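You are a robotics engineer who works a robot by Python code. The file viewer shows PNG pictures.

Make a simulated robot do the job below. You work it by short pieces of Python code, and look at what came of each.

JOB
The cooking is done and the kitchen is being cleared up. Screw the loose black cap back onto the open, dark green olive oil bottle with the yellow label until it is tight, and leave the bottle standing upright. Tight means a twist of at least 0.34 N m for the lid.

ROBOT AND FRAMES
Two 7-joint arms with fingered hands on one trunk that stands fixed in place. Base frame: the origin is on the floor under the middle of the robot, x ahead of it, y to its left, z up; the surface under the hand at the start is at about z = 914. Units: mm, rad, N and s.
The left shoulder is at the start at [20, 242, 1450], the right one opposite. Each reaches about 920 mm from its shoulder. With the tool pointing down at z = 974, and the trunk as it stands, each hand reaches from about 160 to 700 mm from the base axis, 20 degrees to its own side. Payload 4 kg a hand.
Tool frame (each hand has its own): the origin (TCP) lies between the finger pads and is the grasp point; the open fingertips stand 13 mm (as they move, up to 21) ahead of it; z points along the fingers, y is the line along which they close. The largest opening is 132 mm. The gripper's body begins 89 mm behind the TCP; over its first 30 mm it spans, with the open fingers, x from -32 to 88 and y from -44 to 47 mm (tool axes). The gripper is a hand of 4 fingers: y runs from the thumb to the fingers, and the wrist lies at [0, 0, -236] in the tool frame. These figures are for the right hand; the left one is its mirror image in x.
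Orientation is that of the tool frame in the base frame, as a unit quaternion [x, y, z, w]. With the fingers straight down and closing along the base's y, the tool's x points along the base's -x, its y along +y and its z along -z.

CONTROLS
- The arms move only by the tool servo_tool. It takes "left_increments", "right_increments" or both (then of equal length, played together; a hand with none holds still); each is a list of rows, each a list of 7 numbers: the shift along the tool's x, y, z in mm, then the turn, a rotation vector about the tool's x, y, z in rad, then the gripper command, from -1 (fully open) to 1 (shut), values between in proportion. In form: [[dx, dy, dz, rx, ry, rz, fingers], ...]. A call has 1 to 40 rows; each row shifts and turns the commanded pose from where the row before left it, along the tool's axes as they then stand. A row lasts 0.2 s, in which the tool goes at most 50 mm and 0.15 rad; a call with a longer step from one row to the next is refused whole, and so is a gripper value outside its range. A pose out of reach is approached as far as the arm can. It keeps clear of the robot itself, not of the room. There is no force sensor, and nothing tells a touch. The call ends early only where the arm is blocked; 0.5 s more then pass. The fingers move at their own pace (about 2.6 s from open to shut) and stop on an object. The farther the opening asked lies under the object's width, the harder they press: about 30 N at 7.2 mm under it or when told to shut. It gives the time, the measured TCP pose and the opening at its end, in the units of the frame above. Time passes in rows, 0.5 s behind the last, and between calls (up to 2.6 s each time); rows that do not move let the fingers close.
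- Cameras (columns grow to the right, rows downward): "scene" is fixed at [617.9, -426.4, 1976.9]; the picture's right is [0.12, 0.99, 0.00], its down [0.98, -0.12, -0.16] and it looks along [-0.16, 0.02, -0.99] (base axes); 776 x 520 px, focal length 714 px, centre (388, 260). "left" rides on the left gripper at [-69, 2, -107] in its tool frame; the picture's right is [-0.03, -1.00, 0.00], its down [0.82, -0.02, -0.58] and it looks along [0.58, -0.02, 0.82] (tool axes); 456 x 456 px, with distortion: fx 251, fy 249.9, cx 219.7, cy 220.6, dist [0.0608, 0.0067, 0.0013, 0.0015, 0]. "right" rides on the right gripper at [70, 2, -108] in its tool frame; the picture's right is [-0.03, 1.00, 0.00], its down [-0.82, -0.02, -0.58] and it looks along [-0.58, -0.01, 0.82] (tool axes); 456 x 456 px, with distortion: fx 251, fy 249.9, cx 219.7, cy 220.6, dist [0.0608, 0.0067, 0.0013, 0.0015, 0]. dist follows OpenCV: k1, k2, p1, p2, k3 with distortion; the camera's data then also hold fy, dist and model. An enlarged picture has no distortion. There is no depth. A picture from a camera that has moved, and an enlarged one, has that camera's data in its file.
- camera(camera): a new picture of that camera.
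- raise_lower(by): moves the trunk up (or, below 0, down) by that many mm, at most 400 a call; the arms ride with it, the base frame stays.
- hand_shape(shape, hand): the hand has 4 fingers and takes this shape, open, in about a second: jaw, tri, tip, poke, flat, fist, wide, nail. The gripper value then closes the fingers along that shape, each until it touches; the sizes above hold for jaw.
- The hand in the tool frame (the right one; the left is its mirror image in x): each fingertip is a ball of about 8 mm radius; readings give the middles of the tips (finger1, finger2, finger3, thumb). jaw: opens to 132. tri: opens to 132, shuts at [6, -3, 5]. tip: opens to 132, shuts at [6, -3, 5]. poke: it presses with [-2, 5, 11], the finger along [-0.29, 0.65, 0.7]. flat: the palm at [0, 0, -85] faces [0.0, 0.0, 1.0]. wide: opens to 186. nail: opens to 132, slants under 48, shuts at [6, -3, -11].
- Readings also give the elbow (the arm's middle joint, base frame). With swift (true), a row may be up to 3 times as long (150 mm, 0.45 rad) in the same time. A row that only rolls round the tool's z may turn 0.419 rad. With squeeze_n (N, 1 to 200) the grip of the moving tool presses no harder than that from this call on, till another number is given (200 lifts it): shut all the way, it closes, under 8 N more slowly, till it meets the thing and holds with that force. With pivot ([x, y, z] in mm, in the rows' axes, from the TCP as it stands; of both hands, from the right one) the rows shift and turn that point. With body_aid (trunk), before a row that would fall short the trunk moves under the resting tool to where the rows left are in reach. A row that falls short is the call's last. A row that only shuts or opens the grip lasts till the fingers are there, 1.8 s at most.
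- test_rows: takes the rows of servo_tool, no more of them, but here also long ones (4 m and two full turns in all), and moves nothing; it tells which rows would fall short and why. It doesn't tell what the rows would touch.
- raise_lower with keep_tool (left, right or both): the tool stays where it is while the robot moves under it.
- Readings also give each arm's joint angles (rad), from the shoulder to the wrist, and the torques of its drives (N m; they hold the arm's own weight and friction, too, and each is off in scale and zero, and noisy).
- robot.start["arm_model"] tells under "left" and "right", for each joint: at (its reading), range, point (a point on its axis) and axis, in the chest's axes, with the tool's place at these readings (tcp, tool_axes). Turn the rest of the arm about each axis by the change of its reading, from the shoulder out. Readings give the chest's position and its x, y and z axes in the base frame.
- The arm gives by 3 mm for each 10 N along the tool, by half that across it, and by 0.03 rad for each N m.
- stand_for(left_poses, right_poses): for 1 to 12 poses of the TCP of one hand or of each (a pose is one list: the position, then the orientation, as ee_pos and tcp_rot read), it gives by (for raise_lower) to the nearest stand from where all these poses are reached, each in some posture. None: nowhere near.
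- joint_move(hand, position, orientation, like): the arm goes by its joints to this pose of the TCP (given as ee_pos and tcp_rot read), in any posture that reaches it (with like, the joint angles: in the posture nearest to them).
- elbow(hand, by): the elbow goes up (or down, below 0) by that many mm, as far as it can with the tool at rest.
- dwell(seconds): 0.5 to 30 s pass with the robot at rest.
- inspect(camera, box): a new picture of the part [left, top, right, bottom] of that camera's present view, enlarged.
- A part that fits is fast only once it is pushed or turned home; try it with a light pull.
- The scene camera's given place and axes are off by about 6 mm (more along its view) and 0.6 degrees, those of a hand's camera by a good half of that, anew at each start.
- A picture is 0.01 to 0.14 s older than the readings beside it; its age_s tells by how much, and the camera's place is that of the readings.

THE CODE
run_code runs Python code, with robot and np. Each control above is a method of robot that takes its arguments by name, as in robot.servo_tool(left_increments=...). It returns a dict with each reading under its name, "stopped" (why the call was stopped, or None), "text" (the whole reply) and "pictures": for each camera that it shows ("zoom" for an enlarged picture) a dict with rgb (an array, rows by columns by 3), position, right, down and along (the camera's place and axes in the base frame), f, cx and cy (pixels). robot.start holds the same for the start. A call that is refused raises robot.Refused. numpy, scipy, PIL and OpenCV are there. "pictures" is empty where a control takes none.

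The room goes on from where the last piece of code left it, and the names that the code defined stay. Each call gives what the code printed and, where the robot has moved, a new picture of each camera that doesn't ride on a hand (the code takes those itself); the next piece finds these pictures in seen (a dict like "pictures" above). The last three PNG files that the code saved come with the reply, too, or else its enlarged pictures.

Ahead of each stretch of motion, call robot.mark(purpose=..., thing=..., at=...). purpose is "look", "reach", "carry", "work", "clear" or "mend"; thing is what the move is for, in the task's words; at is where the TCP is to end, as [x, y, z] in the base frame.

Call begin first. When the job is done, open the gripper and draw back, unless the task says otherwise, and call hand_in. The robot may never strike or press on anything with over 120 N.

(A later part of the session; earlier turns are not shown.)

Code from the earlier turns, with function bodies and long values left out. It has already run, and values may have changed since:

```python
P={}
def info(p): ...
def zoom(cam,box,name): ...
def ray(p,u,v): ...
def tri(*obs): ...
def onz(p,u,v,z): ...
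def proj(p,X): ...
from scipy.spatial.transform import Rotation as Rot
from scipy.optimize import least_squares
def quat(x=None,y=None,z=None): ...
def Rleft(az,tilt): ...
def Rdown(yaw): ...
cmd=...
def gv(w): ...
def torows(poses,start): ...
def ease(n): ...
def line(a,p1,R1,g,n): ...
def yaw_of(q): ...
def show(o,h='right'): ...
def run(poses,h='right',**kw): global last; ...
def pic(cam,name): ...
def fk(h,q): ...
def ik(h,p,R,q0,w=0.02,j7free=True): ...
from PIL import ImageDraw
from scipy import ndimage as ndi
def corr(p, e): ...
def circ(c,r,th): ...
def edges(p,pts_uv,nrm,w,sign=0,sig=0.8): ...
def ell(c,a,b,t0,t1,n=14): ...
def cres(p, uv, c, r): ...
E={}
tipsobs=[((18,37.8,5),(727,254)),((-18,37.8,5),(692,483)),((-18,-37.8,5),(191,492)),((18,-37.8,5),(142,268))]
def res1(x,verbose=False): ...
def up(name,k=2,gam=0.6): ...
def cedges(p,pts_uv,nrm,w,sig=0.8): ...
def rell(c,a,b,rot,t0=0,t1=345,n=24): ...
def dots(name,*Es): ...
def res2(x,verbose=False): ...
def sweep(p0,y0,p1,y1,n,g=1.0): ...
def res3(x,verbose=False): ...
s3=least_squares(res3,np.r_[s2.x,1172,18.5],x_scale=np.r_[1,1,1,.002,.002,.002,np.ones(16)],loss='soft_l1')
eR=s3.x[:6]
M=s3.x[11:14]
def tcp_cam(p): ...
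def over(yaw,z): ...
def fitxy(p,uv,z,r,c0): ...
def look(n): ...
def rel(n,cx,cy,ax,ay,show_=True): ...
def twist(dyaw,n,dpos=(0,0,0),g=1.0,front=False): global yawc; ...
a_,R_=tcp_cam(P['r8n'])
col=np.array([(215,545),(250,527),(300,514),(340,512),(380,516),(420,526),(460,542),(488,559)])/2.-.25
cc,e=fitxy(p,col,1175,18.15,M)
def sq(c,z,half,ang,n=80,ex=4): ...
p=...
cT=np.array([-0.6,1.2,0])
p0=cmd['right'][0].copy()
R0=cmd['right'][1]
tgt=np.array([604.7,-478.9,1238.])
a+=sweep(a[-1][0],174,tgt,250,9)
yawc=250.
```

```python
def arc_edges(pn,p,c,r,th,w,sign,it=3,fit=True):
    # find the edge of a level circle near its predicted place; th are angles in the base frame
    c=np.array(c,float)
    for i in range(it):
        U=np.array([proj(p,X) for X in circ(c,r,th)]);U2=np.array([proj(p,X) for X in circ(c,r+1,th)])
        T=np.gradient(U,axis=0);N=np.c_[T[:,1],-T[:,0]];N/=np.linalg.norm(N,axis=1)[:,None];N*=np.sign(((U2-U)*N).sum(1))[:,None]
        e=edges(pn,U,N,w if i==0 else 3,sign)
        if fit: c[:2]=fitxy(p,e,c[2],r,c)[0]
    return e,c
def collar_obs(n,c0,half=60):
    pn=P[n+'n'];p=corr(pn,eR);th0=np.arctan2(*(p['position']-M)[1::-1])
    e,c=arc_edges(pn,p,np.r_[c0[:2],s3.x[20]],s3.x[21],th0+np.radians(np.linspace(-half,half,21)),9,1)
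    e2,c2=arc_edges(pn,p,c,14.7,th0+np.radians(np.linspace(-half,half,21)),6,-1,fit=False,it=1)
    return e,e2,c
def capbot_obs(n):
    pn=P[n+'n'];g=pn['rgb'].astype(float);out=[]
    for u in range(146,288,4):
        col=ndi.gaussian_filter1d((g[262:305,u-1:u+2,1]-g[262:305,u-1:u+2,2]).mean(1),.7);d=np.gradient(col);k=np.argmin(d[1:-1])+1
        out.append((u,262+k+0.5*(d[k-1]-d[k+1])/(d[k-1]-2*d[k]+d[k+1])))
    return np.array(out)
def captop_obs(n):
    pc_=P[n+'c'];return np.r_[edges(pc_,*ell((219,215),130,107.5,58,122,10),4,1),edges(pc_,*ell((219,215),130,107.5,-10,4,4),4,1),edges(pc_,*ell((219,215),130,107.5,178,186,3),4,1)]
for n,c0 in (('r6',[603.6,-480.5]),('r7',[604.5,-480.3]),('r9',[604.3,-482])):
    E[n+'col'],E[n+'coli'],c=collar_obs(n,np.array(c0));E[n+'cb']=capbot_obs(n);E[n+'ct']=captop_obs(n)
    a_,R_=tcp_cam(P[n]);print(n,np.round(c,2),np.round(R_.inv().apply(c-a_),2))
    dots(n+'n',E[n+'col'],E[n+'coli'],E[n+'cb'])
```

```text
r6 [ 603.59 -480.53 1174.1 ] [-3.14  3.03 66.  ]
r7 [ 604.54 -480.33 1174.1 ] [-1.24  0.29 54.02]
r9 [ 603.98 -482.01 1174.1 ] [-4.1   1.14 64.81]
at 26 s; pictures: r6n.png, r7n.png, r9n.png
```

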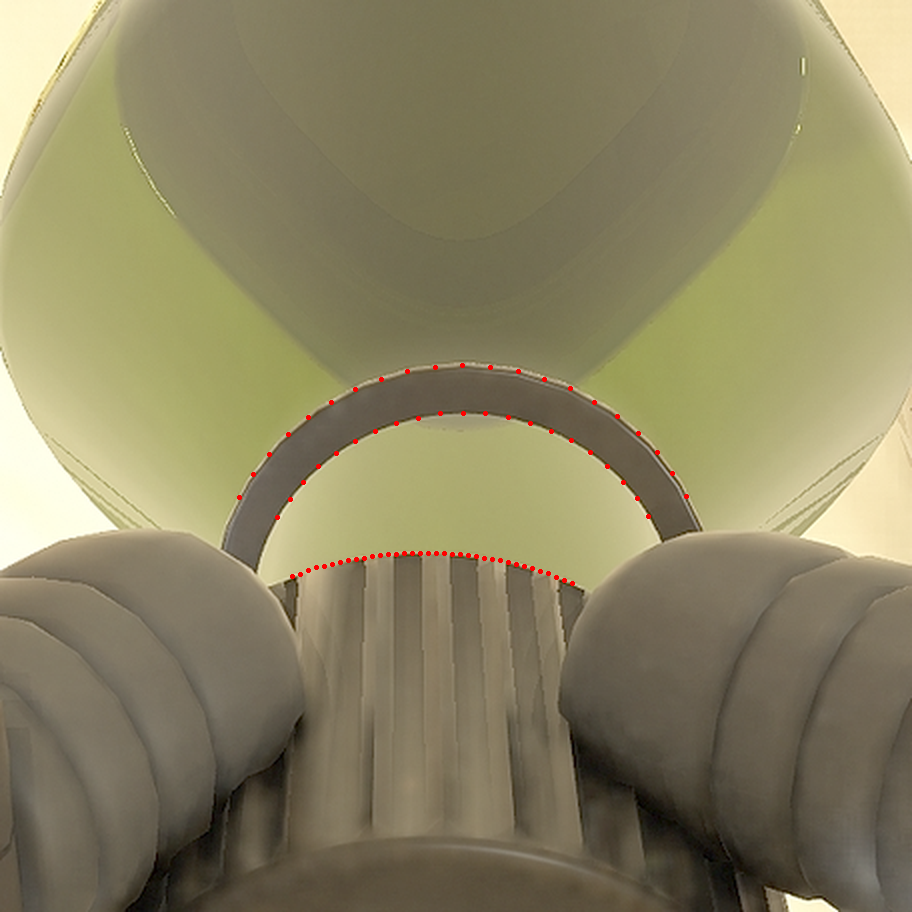

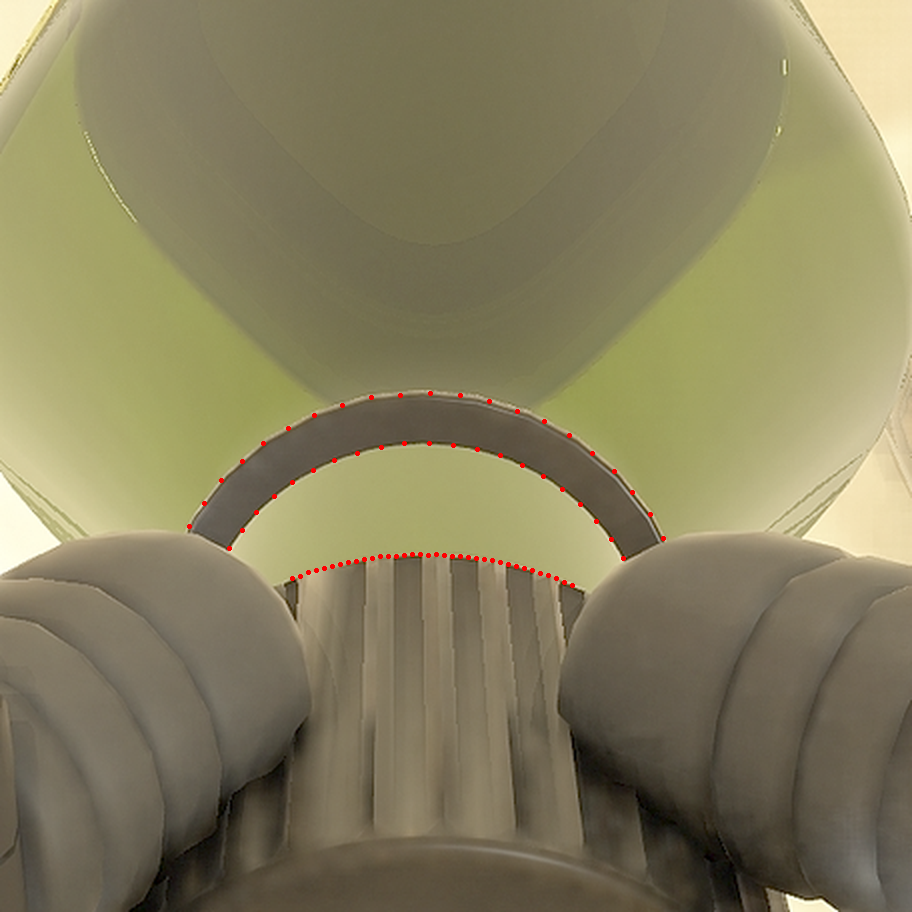

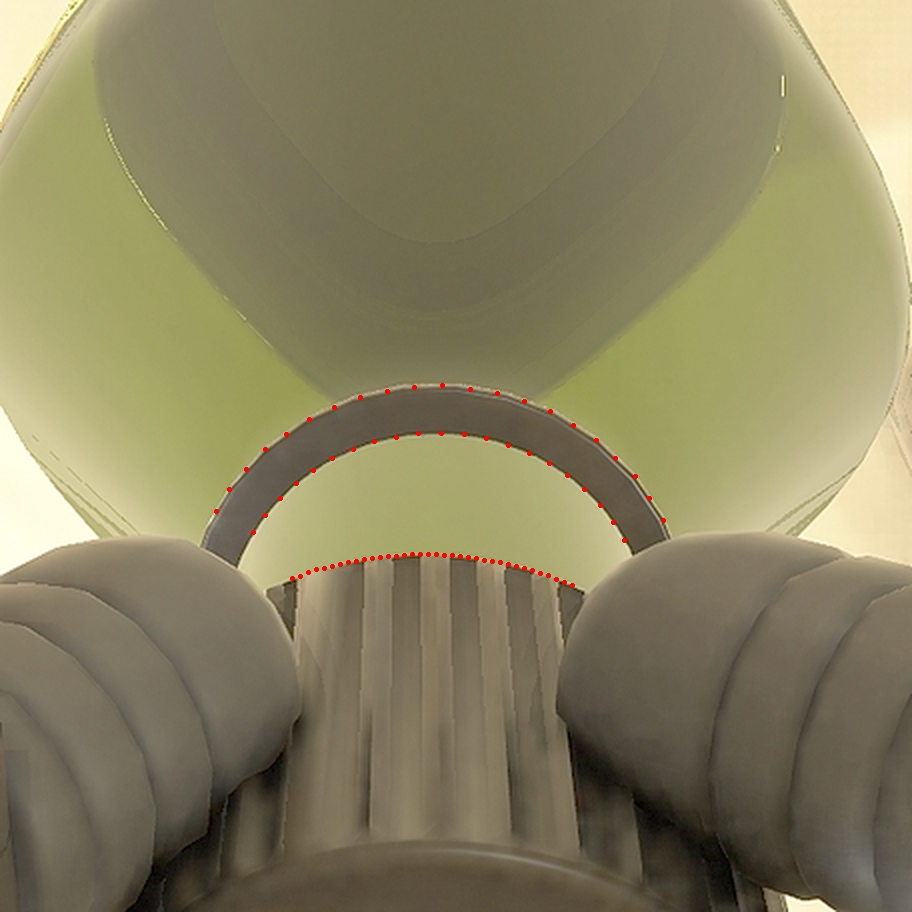

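```python
E['sb_m']=np.r_[cedges(P['s_b'],*ell((332,269),87,87,-70,70,12),3)]
E['sb_col']=cedges(P['s_b'],*ell((341.3,268.7),101,101.5,0,345,24),3)
E['r5coli']=cedges(P['r5n'],*ell((214,158),110,122.5,225,315,10),3)
E['rncoli']=np.array([(243,272),(270,238),(320,216),(375,211),(440,226),(495,262),(522,305)])/2.-.25
dots('s_b',E['sb_m'],E['sb_col']);dots('r5n',E['r5n'],E['r5col'],E['r5coli']);dots('r_n',E['rn'],E['rncoli'])
names=['r0','r1','r2','r3','r4','r5','r6','r7','r9']
var={'e':np.array(eR),'es':np.zeros(6),'cap':np.array([500.4,-430.3]),'cap3':np.array([501.7,-429.7]),'zt':[946.],'zb':[914.],'rt':[19.5],'rb':[19.8],
     'M':np.array(M),'rm':[15.2],'zc':[1174.],'rc':[18.15],'ri':[15.],'M7':np.array([604.,-480.]),'M9':np.array([604,-482.]),
     'ct6':np.array([602.1,-478.9,1249.3]),'ct7':np.array([604.7,-480.9,1237.5]),'ct9':np.array([604.2,-479.8,1248.3]),'tilt':np.zeros(2)}
for n in names: var['n'+n]=np.zeros(6)
keys=list(var);idx={};k=0
for n in keys: idx[n]=slice(k,k+len(var[n]));k+=len(var[n])
x0=np.concatenate([var[n] for n in keys])
def cres(p,uv,c,r):
    uv=np.array(uv,float)+0.5
    if 'dist' in p: D=np.array([ray(p,*u)[1] for u in uv])
    else:
        D=p['along']+np.outer((uv[:,0]-p['cx'])/p['f'],p['right'])+np.outer((uv[:,1]-p['cy'])/p['f'],p['down']);D/=np.linalg.norm(D,axis=1)[:,None]
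    o=p['position'];X=o+D*((c[2]-o[2])/D[:,2])[:,None];d=X-c;d[:,2]=0;d/=np.linalg.norm(d,axis=1)[:,None];Y=c+d*r
    nn=np.cross(D,np.c_[-d[:,1],d[:,0],d[:,2]]);nn/=np.linalg.norm(nn,axis=1)[:,None]
    return 1000*((Y-o)*nn).sum(1)/np.linalg.norm(Y-o,axis=1)
def resB(x,vb=False):
    v={n:x[idx[n]] for n in keys};out={}
    def cam(pic_,n): return corr(corr(P[pic_],v['n'+n]),v['e'])
    def add(tag,p,uv,c,r,s=0.8): out[tag]=cres(p,uv,np.array(c),r)*p['f']/1000/s
    ct=np.r_[v['cap'],v['zt']];cb=np.r_[v['cap'],v['zb']];rt,rb=v['rt'][0],v['rb'][0]
    for k,pn,n in (('r2c','r2c','r2'),('rc','r_c','r0'),('r1','r1','r1')):
        p=cam(pn,n);add(k+'t',p,E[k+'_top'],ct,rt);add(k+'b',p,E[k+'_bot'],cb,rb,1.2)
        if k+'_top2' in E: add(k+'t2',p,E[k+'_top2'],ct,rt,2)
    p=cam('r3c','r3');add('r3t',p,E['r3c_top'],np.r_[v['cap3'],v['zt']],rt,1.2);add('r3b',p,E['r3c_bot'],np.r_[v['cap3'],v['zb']],rb,1.2)
    p=corr(P['s_c'],v['es']);add('sct',p,E['sc_top'],ct,rt)
    p=corr(P['s_b'],v['es']);add('sbm',p,E['sb_m'],v['M'],v['rm'][0],1.2);Cc=np.r_[v['M'][:2],v['zc']];add('sbc',p,E['sb_col'],Cc,v['rc'][0])
    add('rn',cam('r_n','r0'),E['rn'],v['M'],v['rm'][0]);add('rni',cam('r_n','r0'),E['rncoli'],Cc,v['ri'][0],2);add('rnc',cam('r_n','r0'),E['rncol'],Cc,v['rc'][0],2)
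    add('r4n',cam('r4n','r4'),E['r4n'],v['M'],v['rm'][0])
    p=cam('r5n','r5');add('r5n',p,E['r5n'],v['M'],v['rm'][0]);add('r5c',p,E['r5col'],Cc,v['rc'][0],1.5);add('r5i',p,E['r5coli'],Cc,v['ri'][0])
    for n,m in (('r6',v['M']),('r7',v['M7']),('r9',v['M9'])):
        p=cam(n+'n',n);c=np.r_[m[:2],v['zc']];add(n+'i',p,E[n+'coli'],c,v['ri'][0]);add(n+'o',p,E[n+'col'],c,v['rc'][0],2)
        t=v['ct'+n[1]];add(n+'cb',p,E[n+'cb'],t+np.r_[v['tilt'],v['zb']-v['zt']],rb,2);add(n+'ct',cam(n+'c',n),E[n+'ct'],t,rt,1)
    p=corr(P['r2f'],v['e']);a_,R_=tcp_cam(P['r2'])
    out['tips']=np.concatenate([(proj(p,a_+R_.apply(tp))*2-u)/6 for tp,u in tipsobs])
    out['pri']=np.r_[v['e'][:3]/3,v['e'][3:]/.005,v['es'][:3]/[6,6,10],v['es'][3:]/.01,(v['zb']-914.2)/.7,v['tilt']/.3]
    out['noise']=np.concatenate([np.r_[v['n'+n][:3]/.5,v['n'+n][3:]/.0015] for n in names])
    if vb: print({k:round(float(np.abs(o).mean()),2) for k,o in out.items()})
    return np.concatenate(list(out.values()))
xs=np.ones(len(x0))
for n in ['e','es']+['n'+n for n in names]: xs[idx[n]][3:]=.002
sB=least_squares(resB,x0,x_scale=xs,loss='soft_l1',max_nfev=40);resB(sB.x,True)
C=np.linalg.inv(sB.jac.T@sB.jac);sd=np.sqrt(np.diag(C));V={n:sB.x[idx[n]] for n in keys}
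for n in keys: print(n,np.round(V[n],3),np.round(sd[idx[n]],3))
for n,m in (('r6','M'),('r7','M7'),('r9','M9')):
    J=np.zeros((2,len(x0)))
    for i in range(2): J[i,idx[m].start+i]=1;J[i,idx['ct'+n[1]].start+i]=-1;J[i,idx['tilt'].start+i]=-1
    print(n,'neck - cap bottom',J@sB.x,np.sqrt(np.diag(J@C@J.T)),'gap',V['ct'+n[1]][2]+V['zb']-V['zt']-V['M'][2])
```

```text
{'r2ct': 0.28, 'r2cb': 0.44, 'r2ct2': 0.25, 'rct': 0.18, 'rcb': 0.14, 'rct2': 0.57, 'r1t': 0.21, 'r1b': 0.12, 'r3t': 0.28, 'r3b': 0.18, 'sct': 0.22, 'sbm': 1.1, 'sbc': 0.92, 'rn': 0.3, 'rni': 0.11, 'rnc': 0.35, 'r4n': 0.23, 'r5n': 0.22, 'r5c': 0.61, 'r5i': 0.46, 'r6i': 0.28, 'r6o': 0.28, 'r6cb': 0.11, 'r6ct': 0.48, 'r7i': 0.24, 'r7o': 0.31, 'r7cb': 0.06, 'r7ct': 0.54, 'r9i': 0.31, 'r9o': 0.3, 'r9cb': 0.06, 'r9ct': 0.61, 'tips': 0.25, 'pri': 0.73, 'noise': 0.28}
e [ 2.436  2.136 -2.393 -0.004  0.005 -0.   ] [0.462 0.505 0.832 0.002 0.002 0.003]
es [-12.456  -7.246  -0.752   0.003  -0.003  -0.015] [3.268 2.547 3.588 0.003 0.003 0.01 ]
cap [ 499.393 -429.55 ] [0.604 0.474]
cap3 [ 500.234 -428.774] [0.75  0.623]
zt [947.662] [0.727]
zb [914.408] [0.656]
rt [19.43] [0.067]
rb [19.373] [0.191]
M [ 603.995 -480.616 1207.451] [0.419 0.423 0.815]
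rm [15.348] [0.058]
zc [1173.683] [0.844]
rc [18.301] [0.082]
ri [15.246] [0.075]
M7 [ 604.96  -480.236] [0.636 0.687]
M9 [ 604.333 -481.969] [0.648 0.712]
ct6 [ 603.116 -477.558 1250.699] [0.463 0.493 0.937]
ct7 [ 605.616 -479.646 1238.895] [0.626 0.708 0.905]
ct9 [ 605.183 -478.493 1249.583] [0.63  0.73  0.933]
tilt [-0.264 -0.071] [0.113 0.132]
nr0 [ 0.109 -0.015 -0.319  0.003  0.001  0.   ] [0.463 0.473 0.532 0.002 0.001 0.001]
nr1 [ 0.1    0.323  0.027 -0.001  0.    -0.   ] [0.465 0.585 0.499 0.002 0.001 0.001]
nr2 [ 0.009 -0.063  0.763  0.     0.     0.   ] [0.413 0.393 0.626 0.001 0.001 0.001]
nr3 [-0.001  0.218 -0.345 -0.     0.     0.   ] [0.5   0.542 0.575 0.001 0.001 0.001]
nr4 [-0.085 -0.266 -0.392 -0.    -0.     0.   ] [0.377 0.408 0.534 0.001 0.001 0.001]
nr5 [ 0.018 -0.086 -0.269 -0.    -0.    -0.   ] [0.411 0.416 0.474 0.001 0.001 0.001]
nr6 [-0.007 -0.072  0.259 -0.     0.     0.   ] [0.404 0.405 0.553 0.001 0.001 0.001]
nr7 [-0.001 -0.11   0.159  0.    -0.    -0.   ] [0.5   0.507 0.513 0.002 0.001 0.001]
nr9 [-0.    -0.164  0.245  0.    -0.    -0.   ] [0.5   0.53  0.563 0.001 0.002 0.002]
r6 neck - cap bottom [ 1.14266786 -2.98793577] [0.19792724 0.36182657] gap [9.9938322]
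r7 neck - cap bottom [-0.39252988 -0.51934675] [0.19505566 0.3534048 ] gap [-1.81058719]
r9 neck - cap bottom [-0.58645323 -3.4055076 ] [0.20830865 0.36787757] gap [8.87716208]
at 26 s; pictures: s_b.png, r5n.png, r_n.png
```

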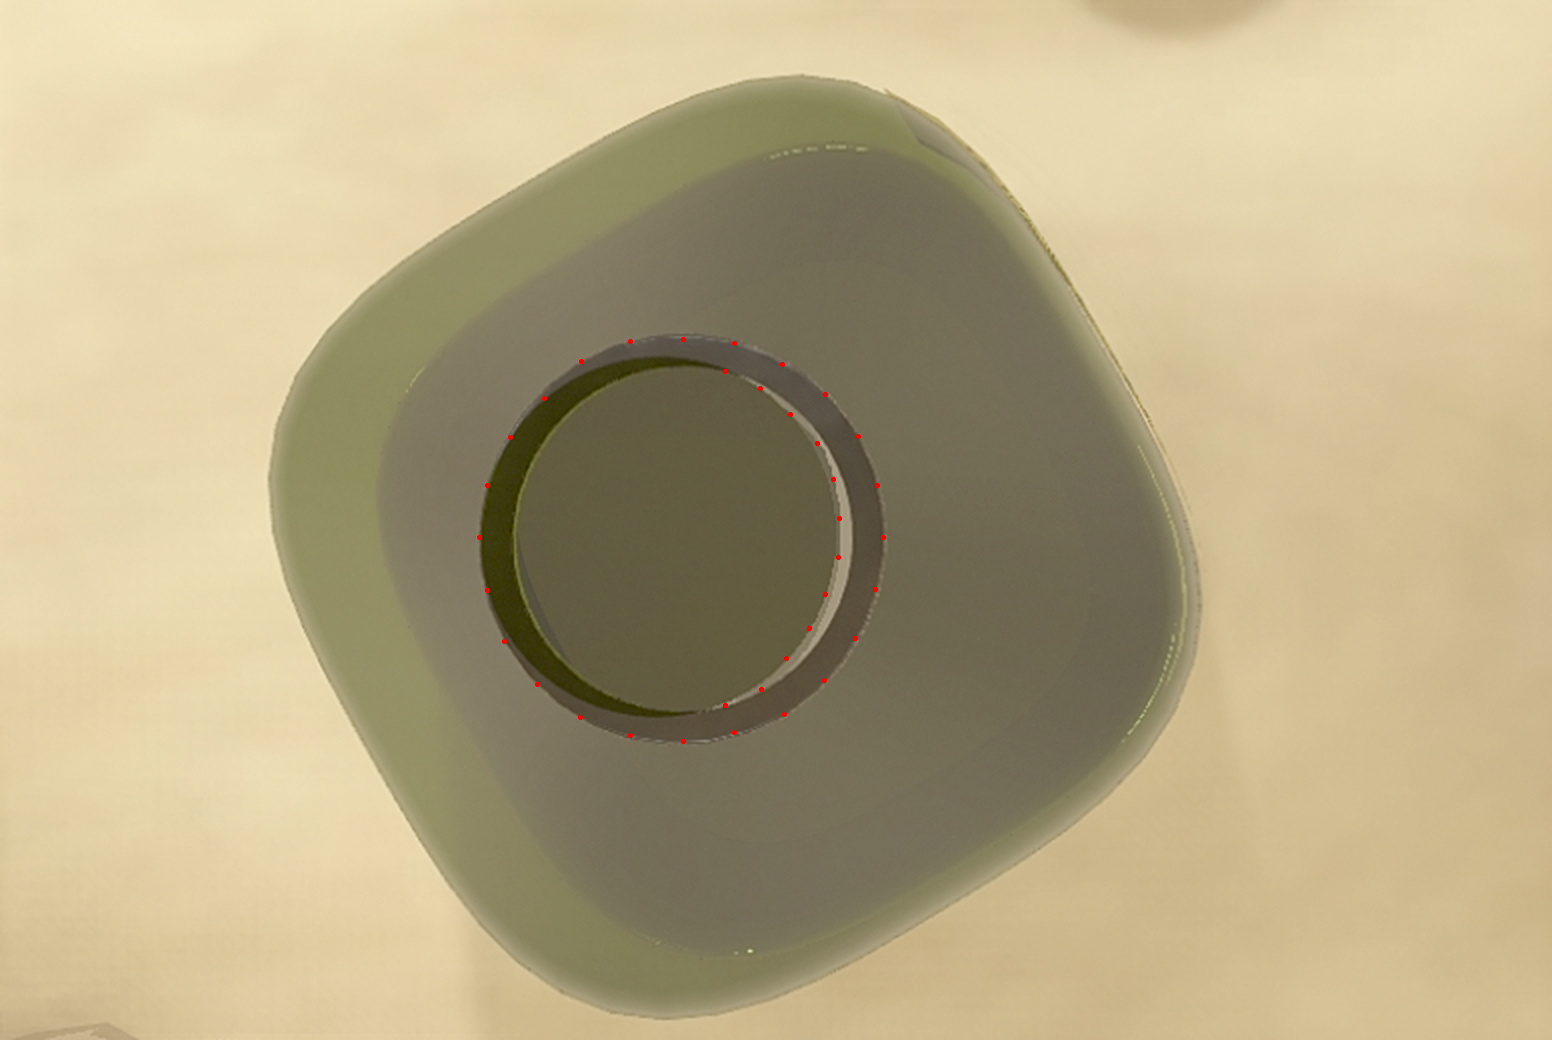

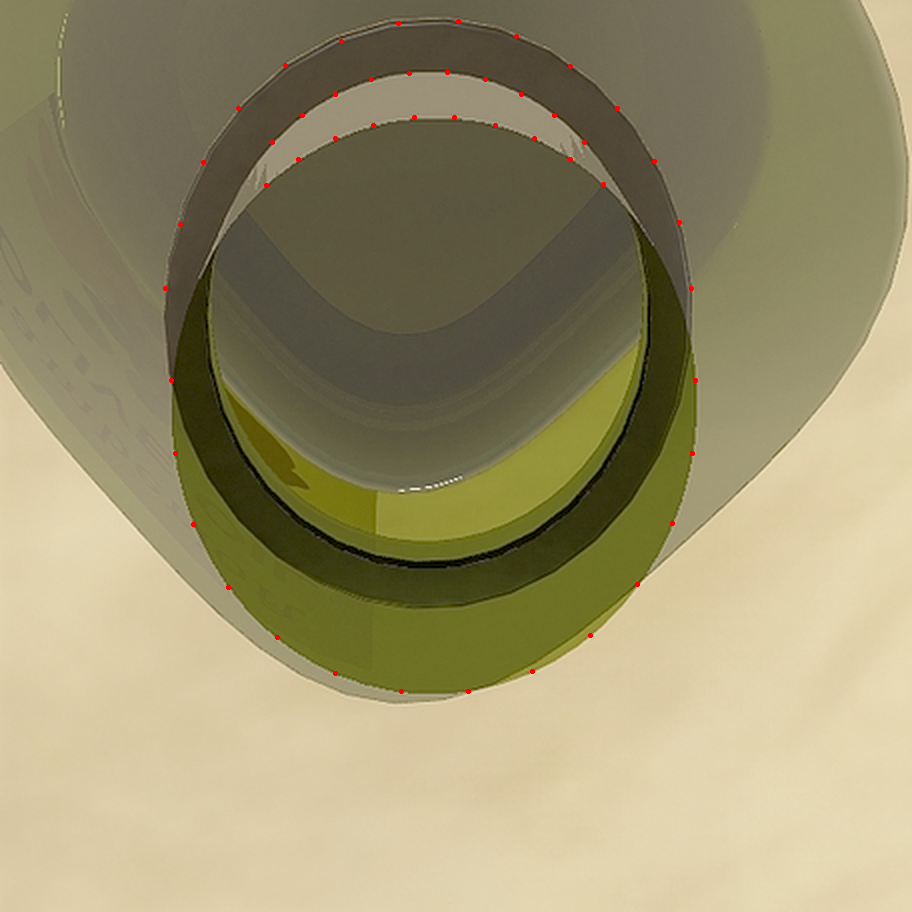

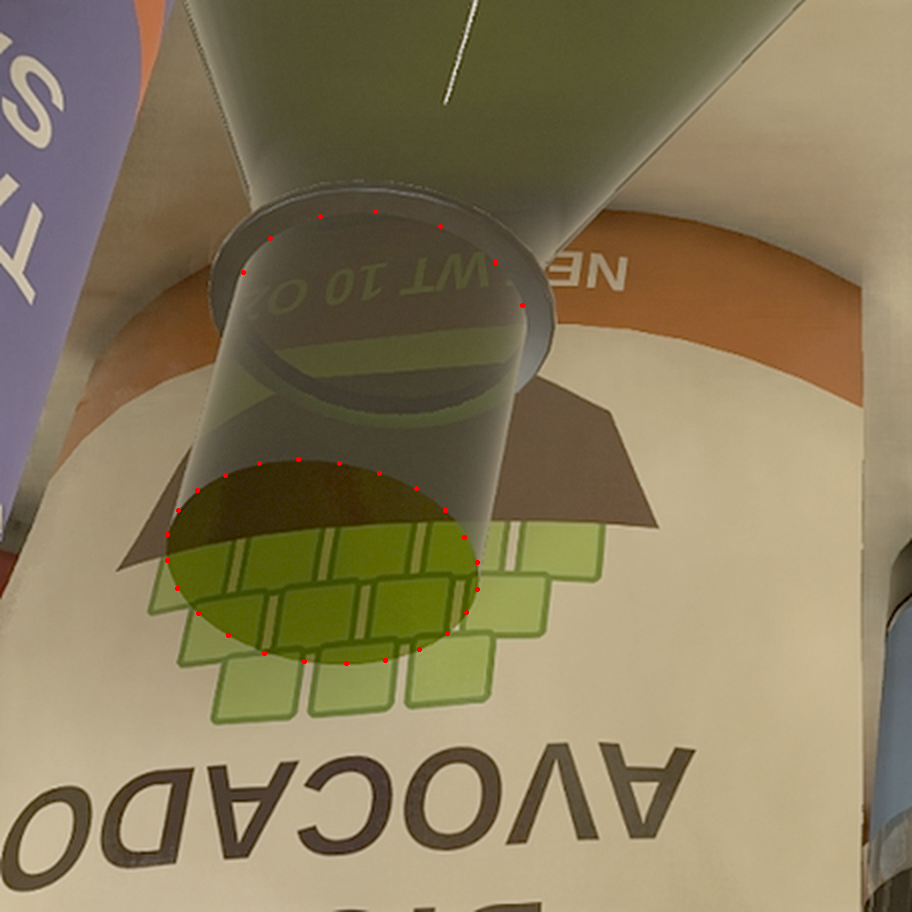

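```python
robot.mark(purpose='carry',thing='black cap',at=[603,-481.5,1232.5])
def meas(n,c0):
    E[n+'col'],E[n+'coli'],c=collar_obs(n,np.array(c0));E[n+'cb']=capbot_obs(n);a_,R_=tcp_cam(P[n])
    ct=R_.inv().apply(c-a_);cb,_=fitxy(corr(P[n+'n'],eR),E[n+'cb'],a_[2]-23.5,19.85,c)
    print(n,'collar',np.round(c,2),'in tool',np.round(ct,2),'cap bottom in tool',np.round(R_.inv().apply(np.r_[cb,a_[2]-23.5]-a_),2));dots(n+'n',E[n+'col'],E[n+'coli'],E[n+'cb']);return c,ct
def cres(p,uv,c,r):
    uv=np.array(uv,float)
    D=p['along']+np.outer((uv[:,0]-p['cx'])/p['f'],p['right'])+np.outer((uv[:,1]-p['cy'])/p['f'],p['down']);D/=np.linalg.norm(D,axis=1)[:,None]
    o=p['position'];X=o+D*((c[2]-o[2])/D[:,2])[:,None];d=X-c;d[:,2]=0;d/=np.linalg.norm(d,axis=1)[:,None];Y=c+d*r
    nn=np.cross(D,np.c_[-d[:,1],d[:,0],d[:,2]]);nn/=np.linalg.norm(nn,axis=1)[:,None]
    return 1000*((Y-o)*nn).sum(1)/np.linalg.norm(Y-o,axis=1)
meas('r7',[604.5,-480.3]);meas('r9',[604,-482])
p0=cmd['right'][0].copy();R0=cmd['right'][1]
a=[(p0+np.array(d_),R0,1.0) for d_ in ((-.4,-2,-1),(-.8,-3.8,-3),(-.8,-3.8,-5),(-.8,-3.8,-6.5))]
run(a);look('r10');meas('r10',[604,-482]);
```

```text
r7 collar [ 604.54 -480.33 1174.1 ] in tool [-1.24  0.29 54.02] cap bottom in tool [-2.1   0.59 23.51]
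r9 collar [ 603.98 -482.01 1174.1 ] in tool [-4.1   1.14 64.81] cap bottom in tool [-2.12  0.58 23.5 ]
t 26.9 stopped None pos [602.5, -482.4, 1232.4] yaw -109.95 z [-0.0005 -0.0028 -1.    ] open 17.9
 tips [[17.8, 17.0, 3.9], [-17.7, 16.3, 4.3], [-18.1, -13.9, 4.2], [19.2, -12.0, 3.9]]
 q [-1.049, 2.405, 1.011, 0.845, -1.164, 1.665, -2.77] tau [17.74, 4.08, 4.63, -1.99, 0.09, -0.04, 0.08] elbow [277.1, -459.8, 1426.3] chest [6.0, -0.2, 1306.4]
 cam-tcp [ 602.5 -481.  1232.3] yaw -110.03 [ 0.0009  0.0006 -1.    ] cmd [ 603.9 -482.7 1231.5] -110.00
r10 collar [ 602.69 -480.76 1174.1 ] in tool [ 0.25  0.06 58.2 ] cap bottom in tool [-2.12  0.58 23.5 ]
at 27 s; pictures: scene, r10.png, r10c.png, r10n.png
```

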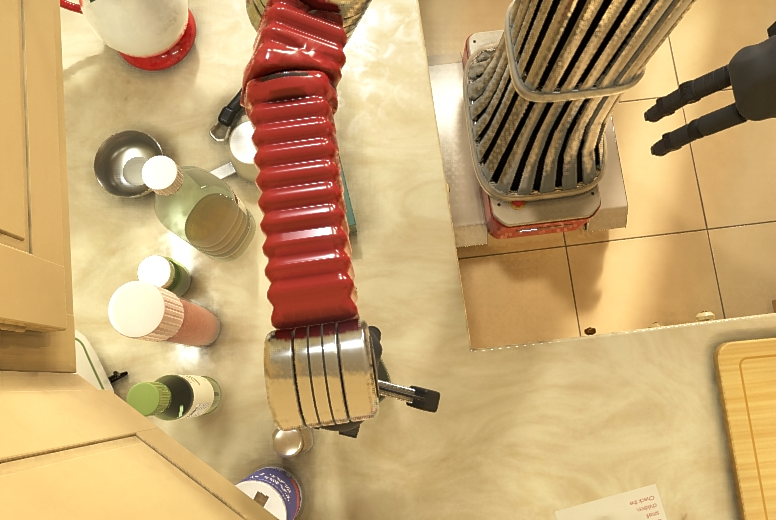

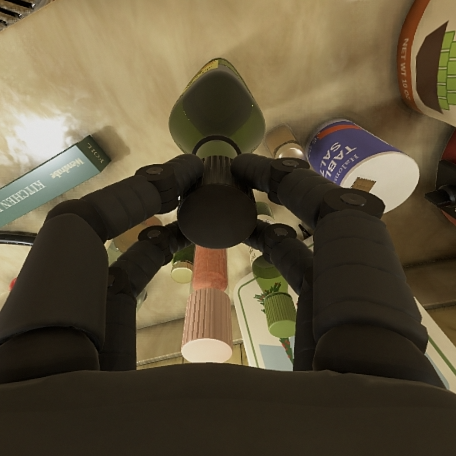

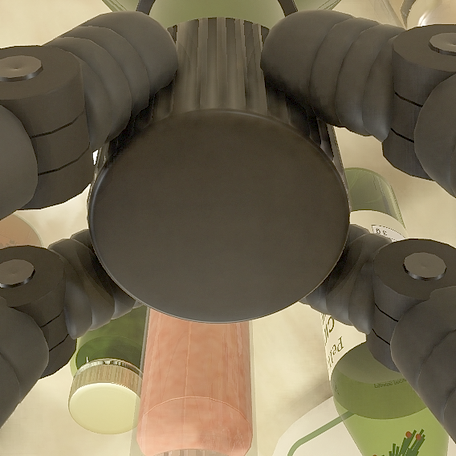

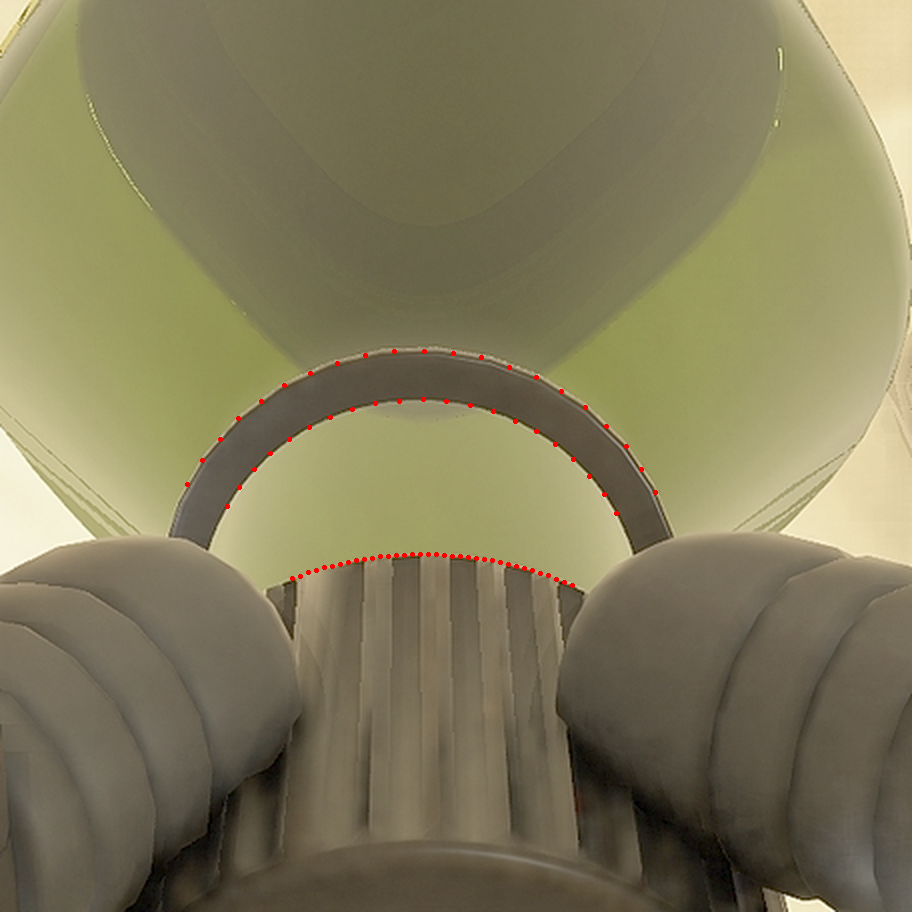

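```python
robot.mark(purpose='carry',thing='black cap',at=[602.5,-481,1224])
p0=cmd['right'][0].copy();R0=cmd['right'][1]
a=[(p0+np.array(d_),R0,1.0) for d_ in ((-.3,.7,-1),(-.3,.7,-2.5),(-.3,.7,-4.5),(-.3,.7,-6.5),(-.3,.7,-8.5))]
run(a);look('r11');meas('r11',[603,-481]);
```

```text
t 28.4 stopped None pos [603.1, -481.0, 1224.8] yaw -110.04 z [-0.0016 -0.0011 -1.    ] open 17.3
 tips [[17.8, 17.0, 3.9], [-17.7, 16.3, 4.3], [-18.1, -13.9, 4.2], [19.2, -12.0, 3.9]]
 q [-1.054, 2.396, 1.005, 0.864, -1.164, 1.649, -2.761] tau [17.84, 4.6, 4.87, -2.22, 0.06, 0.01, 0.03] elbow [277.0, -463.3, 1426.7] chest [6.0, -0.2, 1306.4]
 cam-tcp [ 602.8 -480.6 1225.4] yaw -109.95 [ 0.0002  0.0012 -1.    ] cmd [ 603.6 -482.  1223. ] -110.00
r11 collar [ 603.06 -481.11 1174.1 ] in tool [-0.48  0.43 51.28] cap bottom in tool [-2.11  0.55 23.5 ]
at 28 s; pictures: scene, r11.png, r11c.png, r11n.png
```

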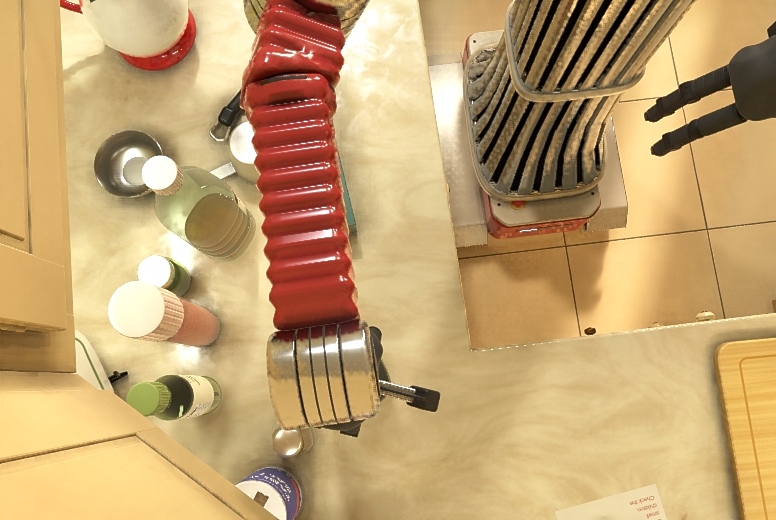

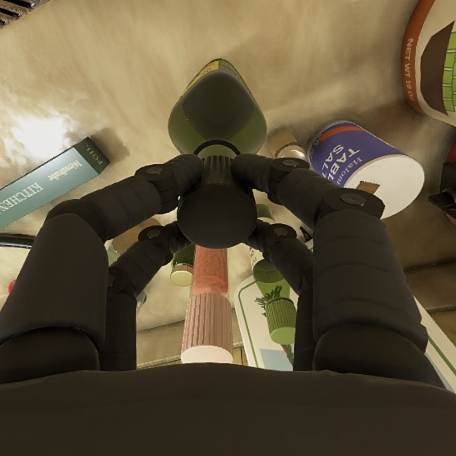

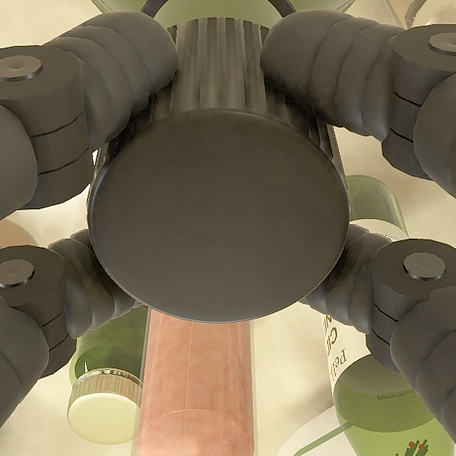

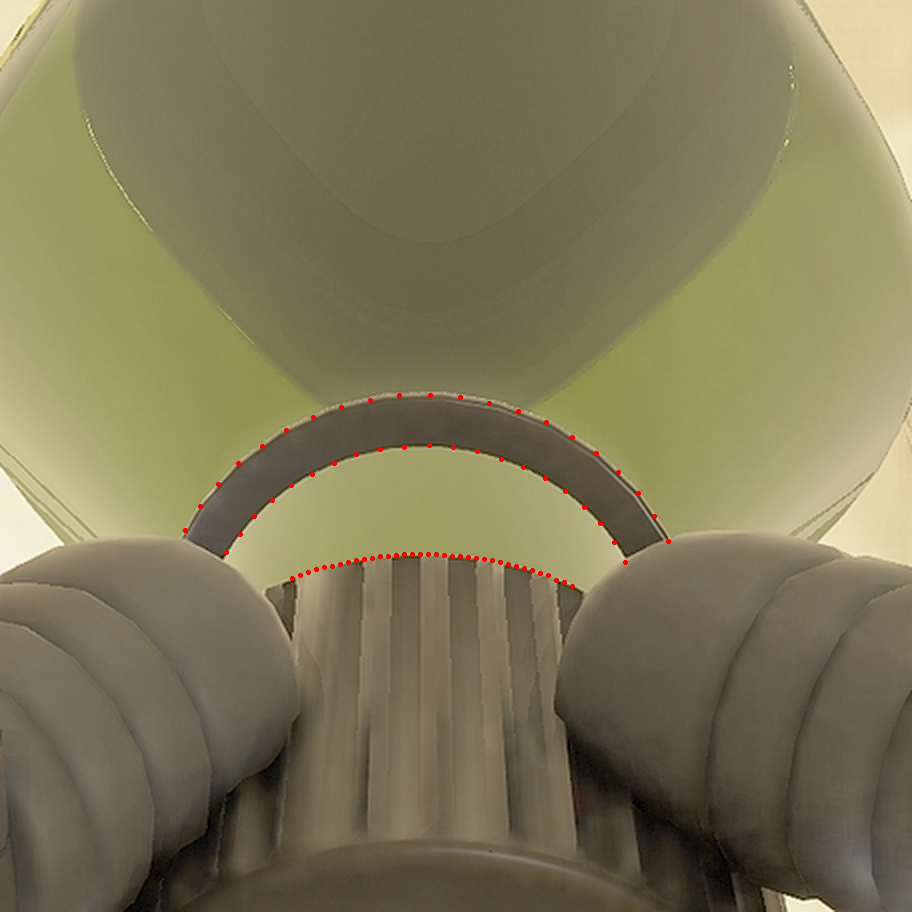

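```python
robot.mark(purpose='carry',thing='black cap',at=[603,-481,1207])
p0=cmd['right'][0].copy();R0=cmd['right'][1]
a=[(p0-[0,0,z_],R0,1.0) for z_ in (3,7,11,15,18)]
run(a);look('r12')
```

```text
t 29.9 stopped None pos [602.3, -480.9, 1206.8] yaw -110.04 z [-0.0033 -0.0023 -1.    ] open 17.3
 tips [[17.8, 17.0, 3.9], [-17.7, 16.3, 4.3], [-18.1, -13.9, 4.2], [19.2, -12.0, 3.9]]
 q [-1.07, 2.377, 0.993, 0.906, -1.164, 1.609, -2.742] tau [17.89, 4.3, 5.1, -2.28, 0.09, 0.02, 0.04] elbow [273.7, -470.2, 1418.8] chest [6.0, -0.3, 1306.4]
 cam-tcp [ 602.4 -481.  1206.1] yaw -110.07 [-0.0007 -0.0026 -1.    ] cmd [ 603.6 -482.  1205. ] -110.00
at 30 s; pictures: scene, r12.png, r12n.png, r12c.png
```

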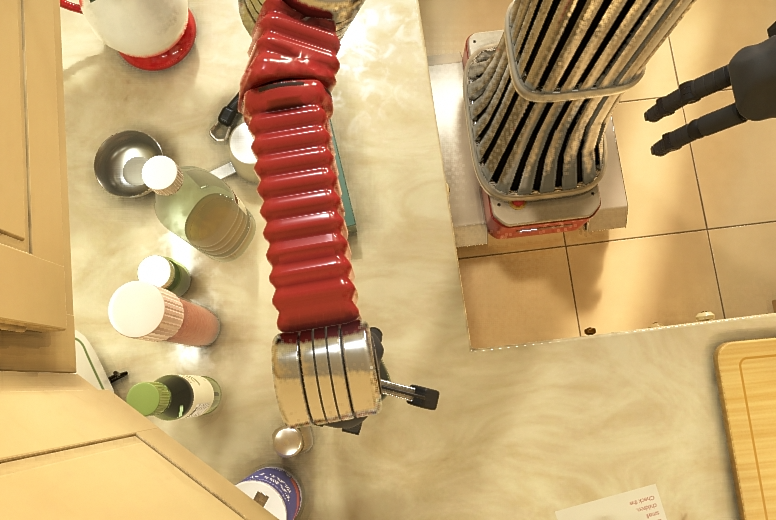

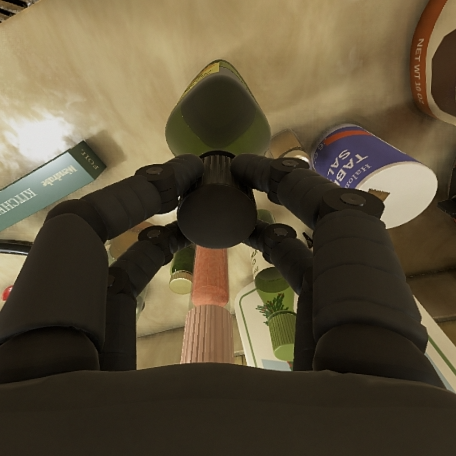

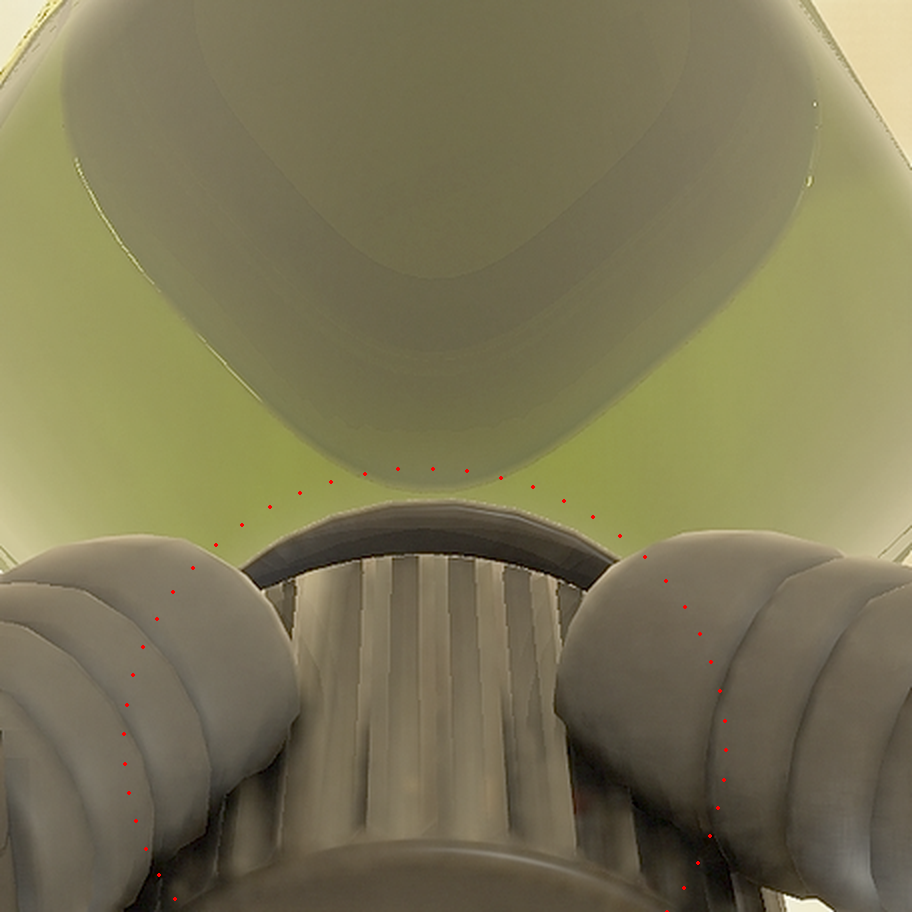

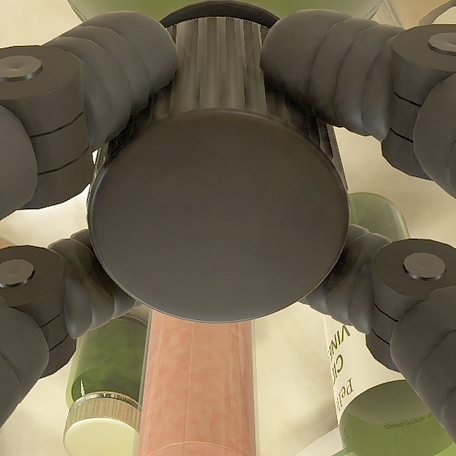

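```python
robot.mark(purpose='carry',thing='black cap',at=[603,-481,1200])
p0=cmd['right'][0].copy();R0=cmd['right'][1]
a=[(p0-[0,0,z_],R0,1.0) for z_ in (3,6,8)]
run(a);look('r13')
```

```text
t 31.0 stopped None pos [603.9, -481.2, 1200.5] yaw -110.11 z [ 0.0007 -0.0044 -1.    ] open 17.3
 tips [[17.8, 17.0, 3.9], [-17.7, 16.3, 4.3], [-18.0, -14.7, 4.4], [19.2, -12.0, 3.9]]
 q [-1.079, 2.379, 0.99, 0.904, -1.166, 1.599, -2.744] tau [15.03, 4.62, 3.87, -1.43, 0.32, -0.34, 0.06] elbow [277.2, -466.4, 1417.3] chest [4.9, 0.9, 1307.0]
 cam-tcp [ 603.7 -482.2 1203.2] yaw -110.06 [ 0.001  -0.0049 -1.    ] cmd [ 603.6 -482.  1197. ] -110.00
at 31 s; pictures: scene, r13.png, r13n.png, r13c.png
```

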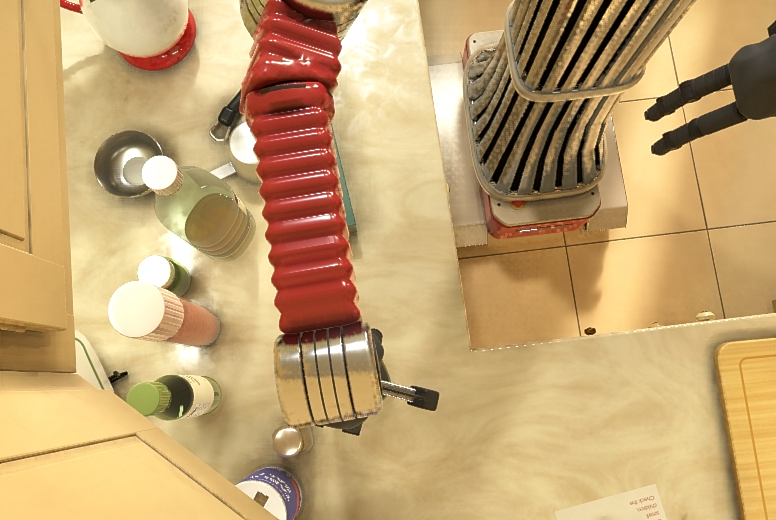

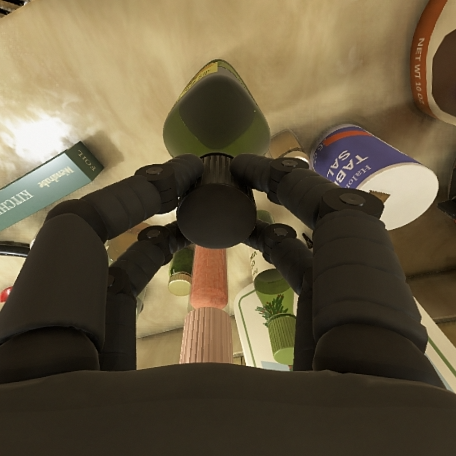

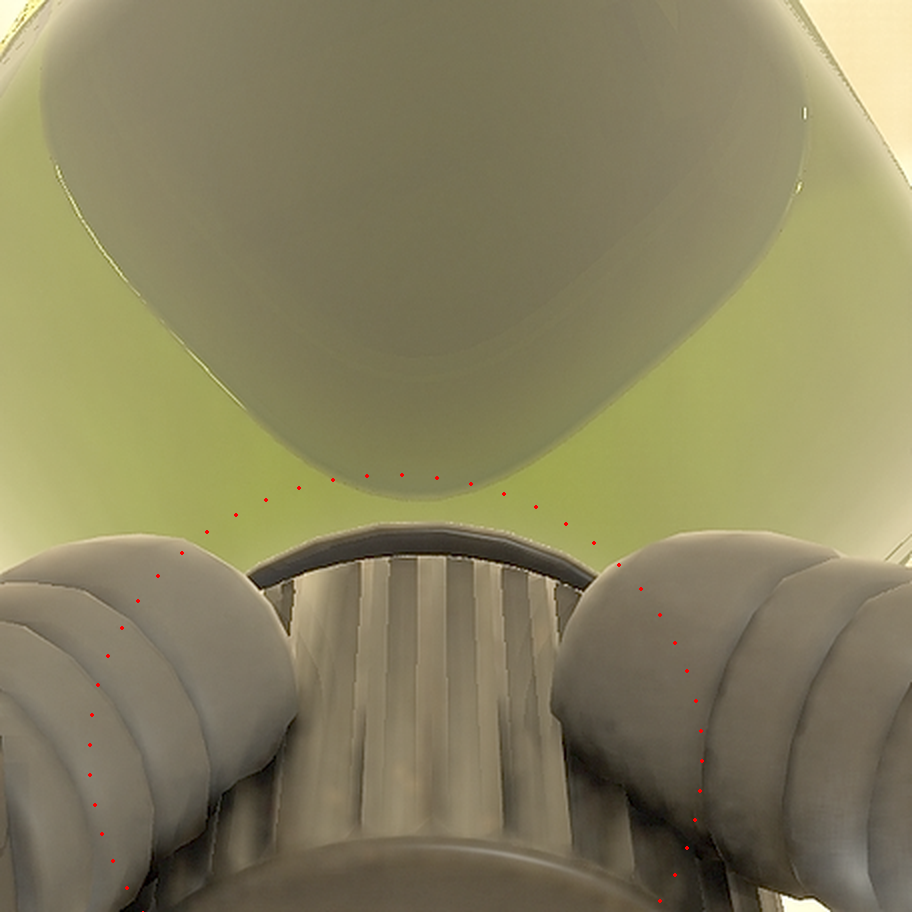

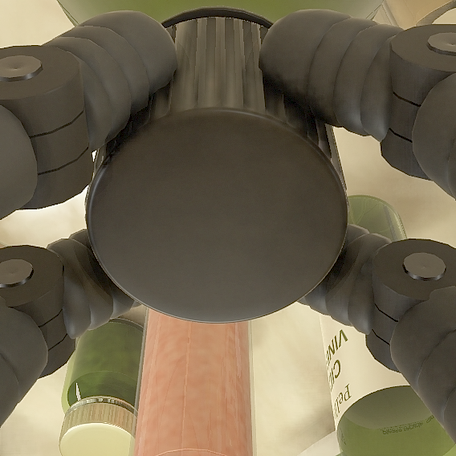

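```python
robot.mark(purpose='work',thing='black cap',at=[603,-481,1199])
cT=np.array([-0.5,0.5,0])
def look2(n,ang=22.6,c=(603.2,-481.2)):
    pic('right',n);a_,R_=tcp_cam(P[n]);print(' cam-tcp',np.round(a_,1),'yaw %.2f'%yaw_of(R_.as_quat()),np.round(R_.apply([0,0,1]),4),'cmd',np.round(cmd['right'][0],1),'%.2f'%yaw_of(cmd['right'][1].as_quat()))
    for k,b in (('w',[130,40,310,220]),('n',[175,100,265,190]),('c',[150,150,290,290])):
        P[n+k]=robot.inspect(camera='right',box=b)['pictures']['zoom']
    draw(n,ang,c);up(n+'n').save(n+'n.png')
def draw(n,ang,c):
    im=up(n+'w');d=ImageDraw.Draw(im);p=corr(P[n+'w'],eR)
    for z_,cl in ((917,'red'),(1094,'blue')):
        for X in sq(np.array(c),z_,39,ang,160):
            x,y=proj(p,X)*2+.5;d.ellipse([x-1.2,y-1.2,x+1.2,y+1.2],fill=cl)
    im.save(n+'w.png')
draw('r13',22.6,(603.2,-481.2))
run(twist(90,11,(-0.8,0.5,-1)));look2('r14')
```

```text
t 33.7 stopped None pos [603.4, -480.2, 1199.9] yaw 160.19 z [-0.0046 -0.0033 -1.    ] open 17.3
 tips [[17.8, 17.0, 3.9], [-17.7, 16.3, 4.3], [-17.6, -14.3, 3.7], [19.2, -12.0, 3.9]]
 q [-1.051, 2.398, 0.894, 0.908, -1.093, 1.56, -1.194] tau [14.38, 4.63, 3.59, -1.58, 0.51, 0.0, 0.12] elbow [276.3, -461.5, 1429.5] chest [6.2, -0.1, 1311.2]
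 cam-tcp [ 602.5 -481.4 1201.5] yaw 160.35 [-0.0043 -0.0025 -1.    ] cmd [ 603.7 -481.8 1196. ] 160.00
at 34 s; pictures: scene, r14.png, r14w.png, r14n.png
```

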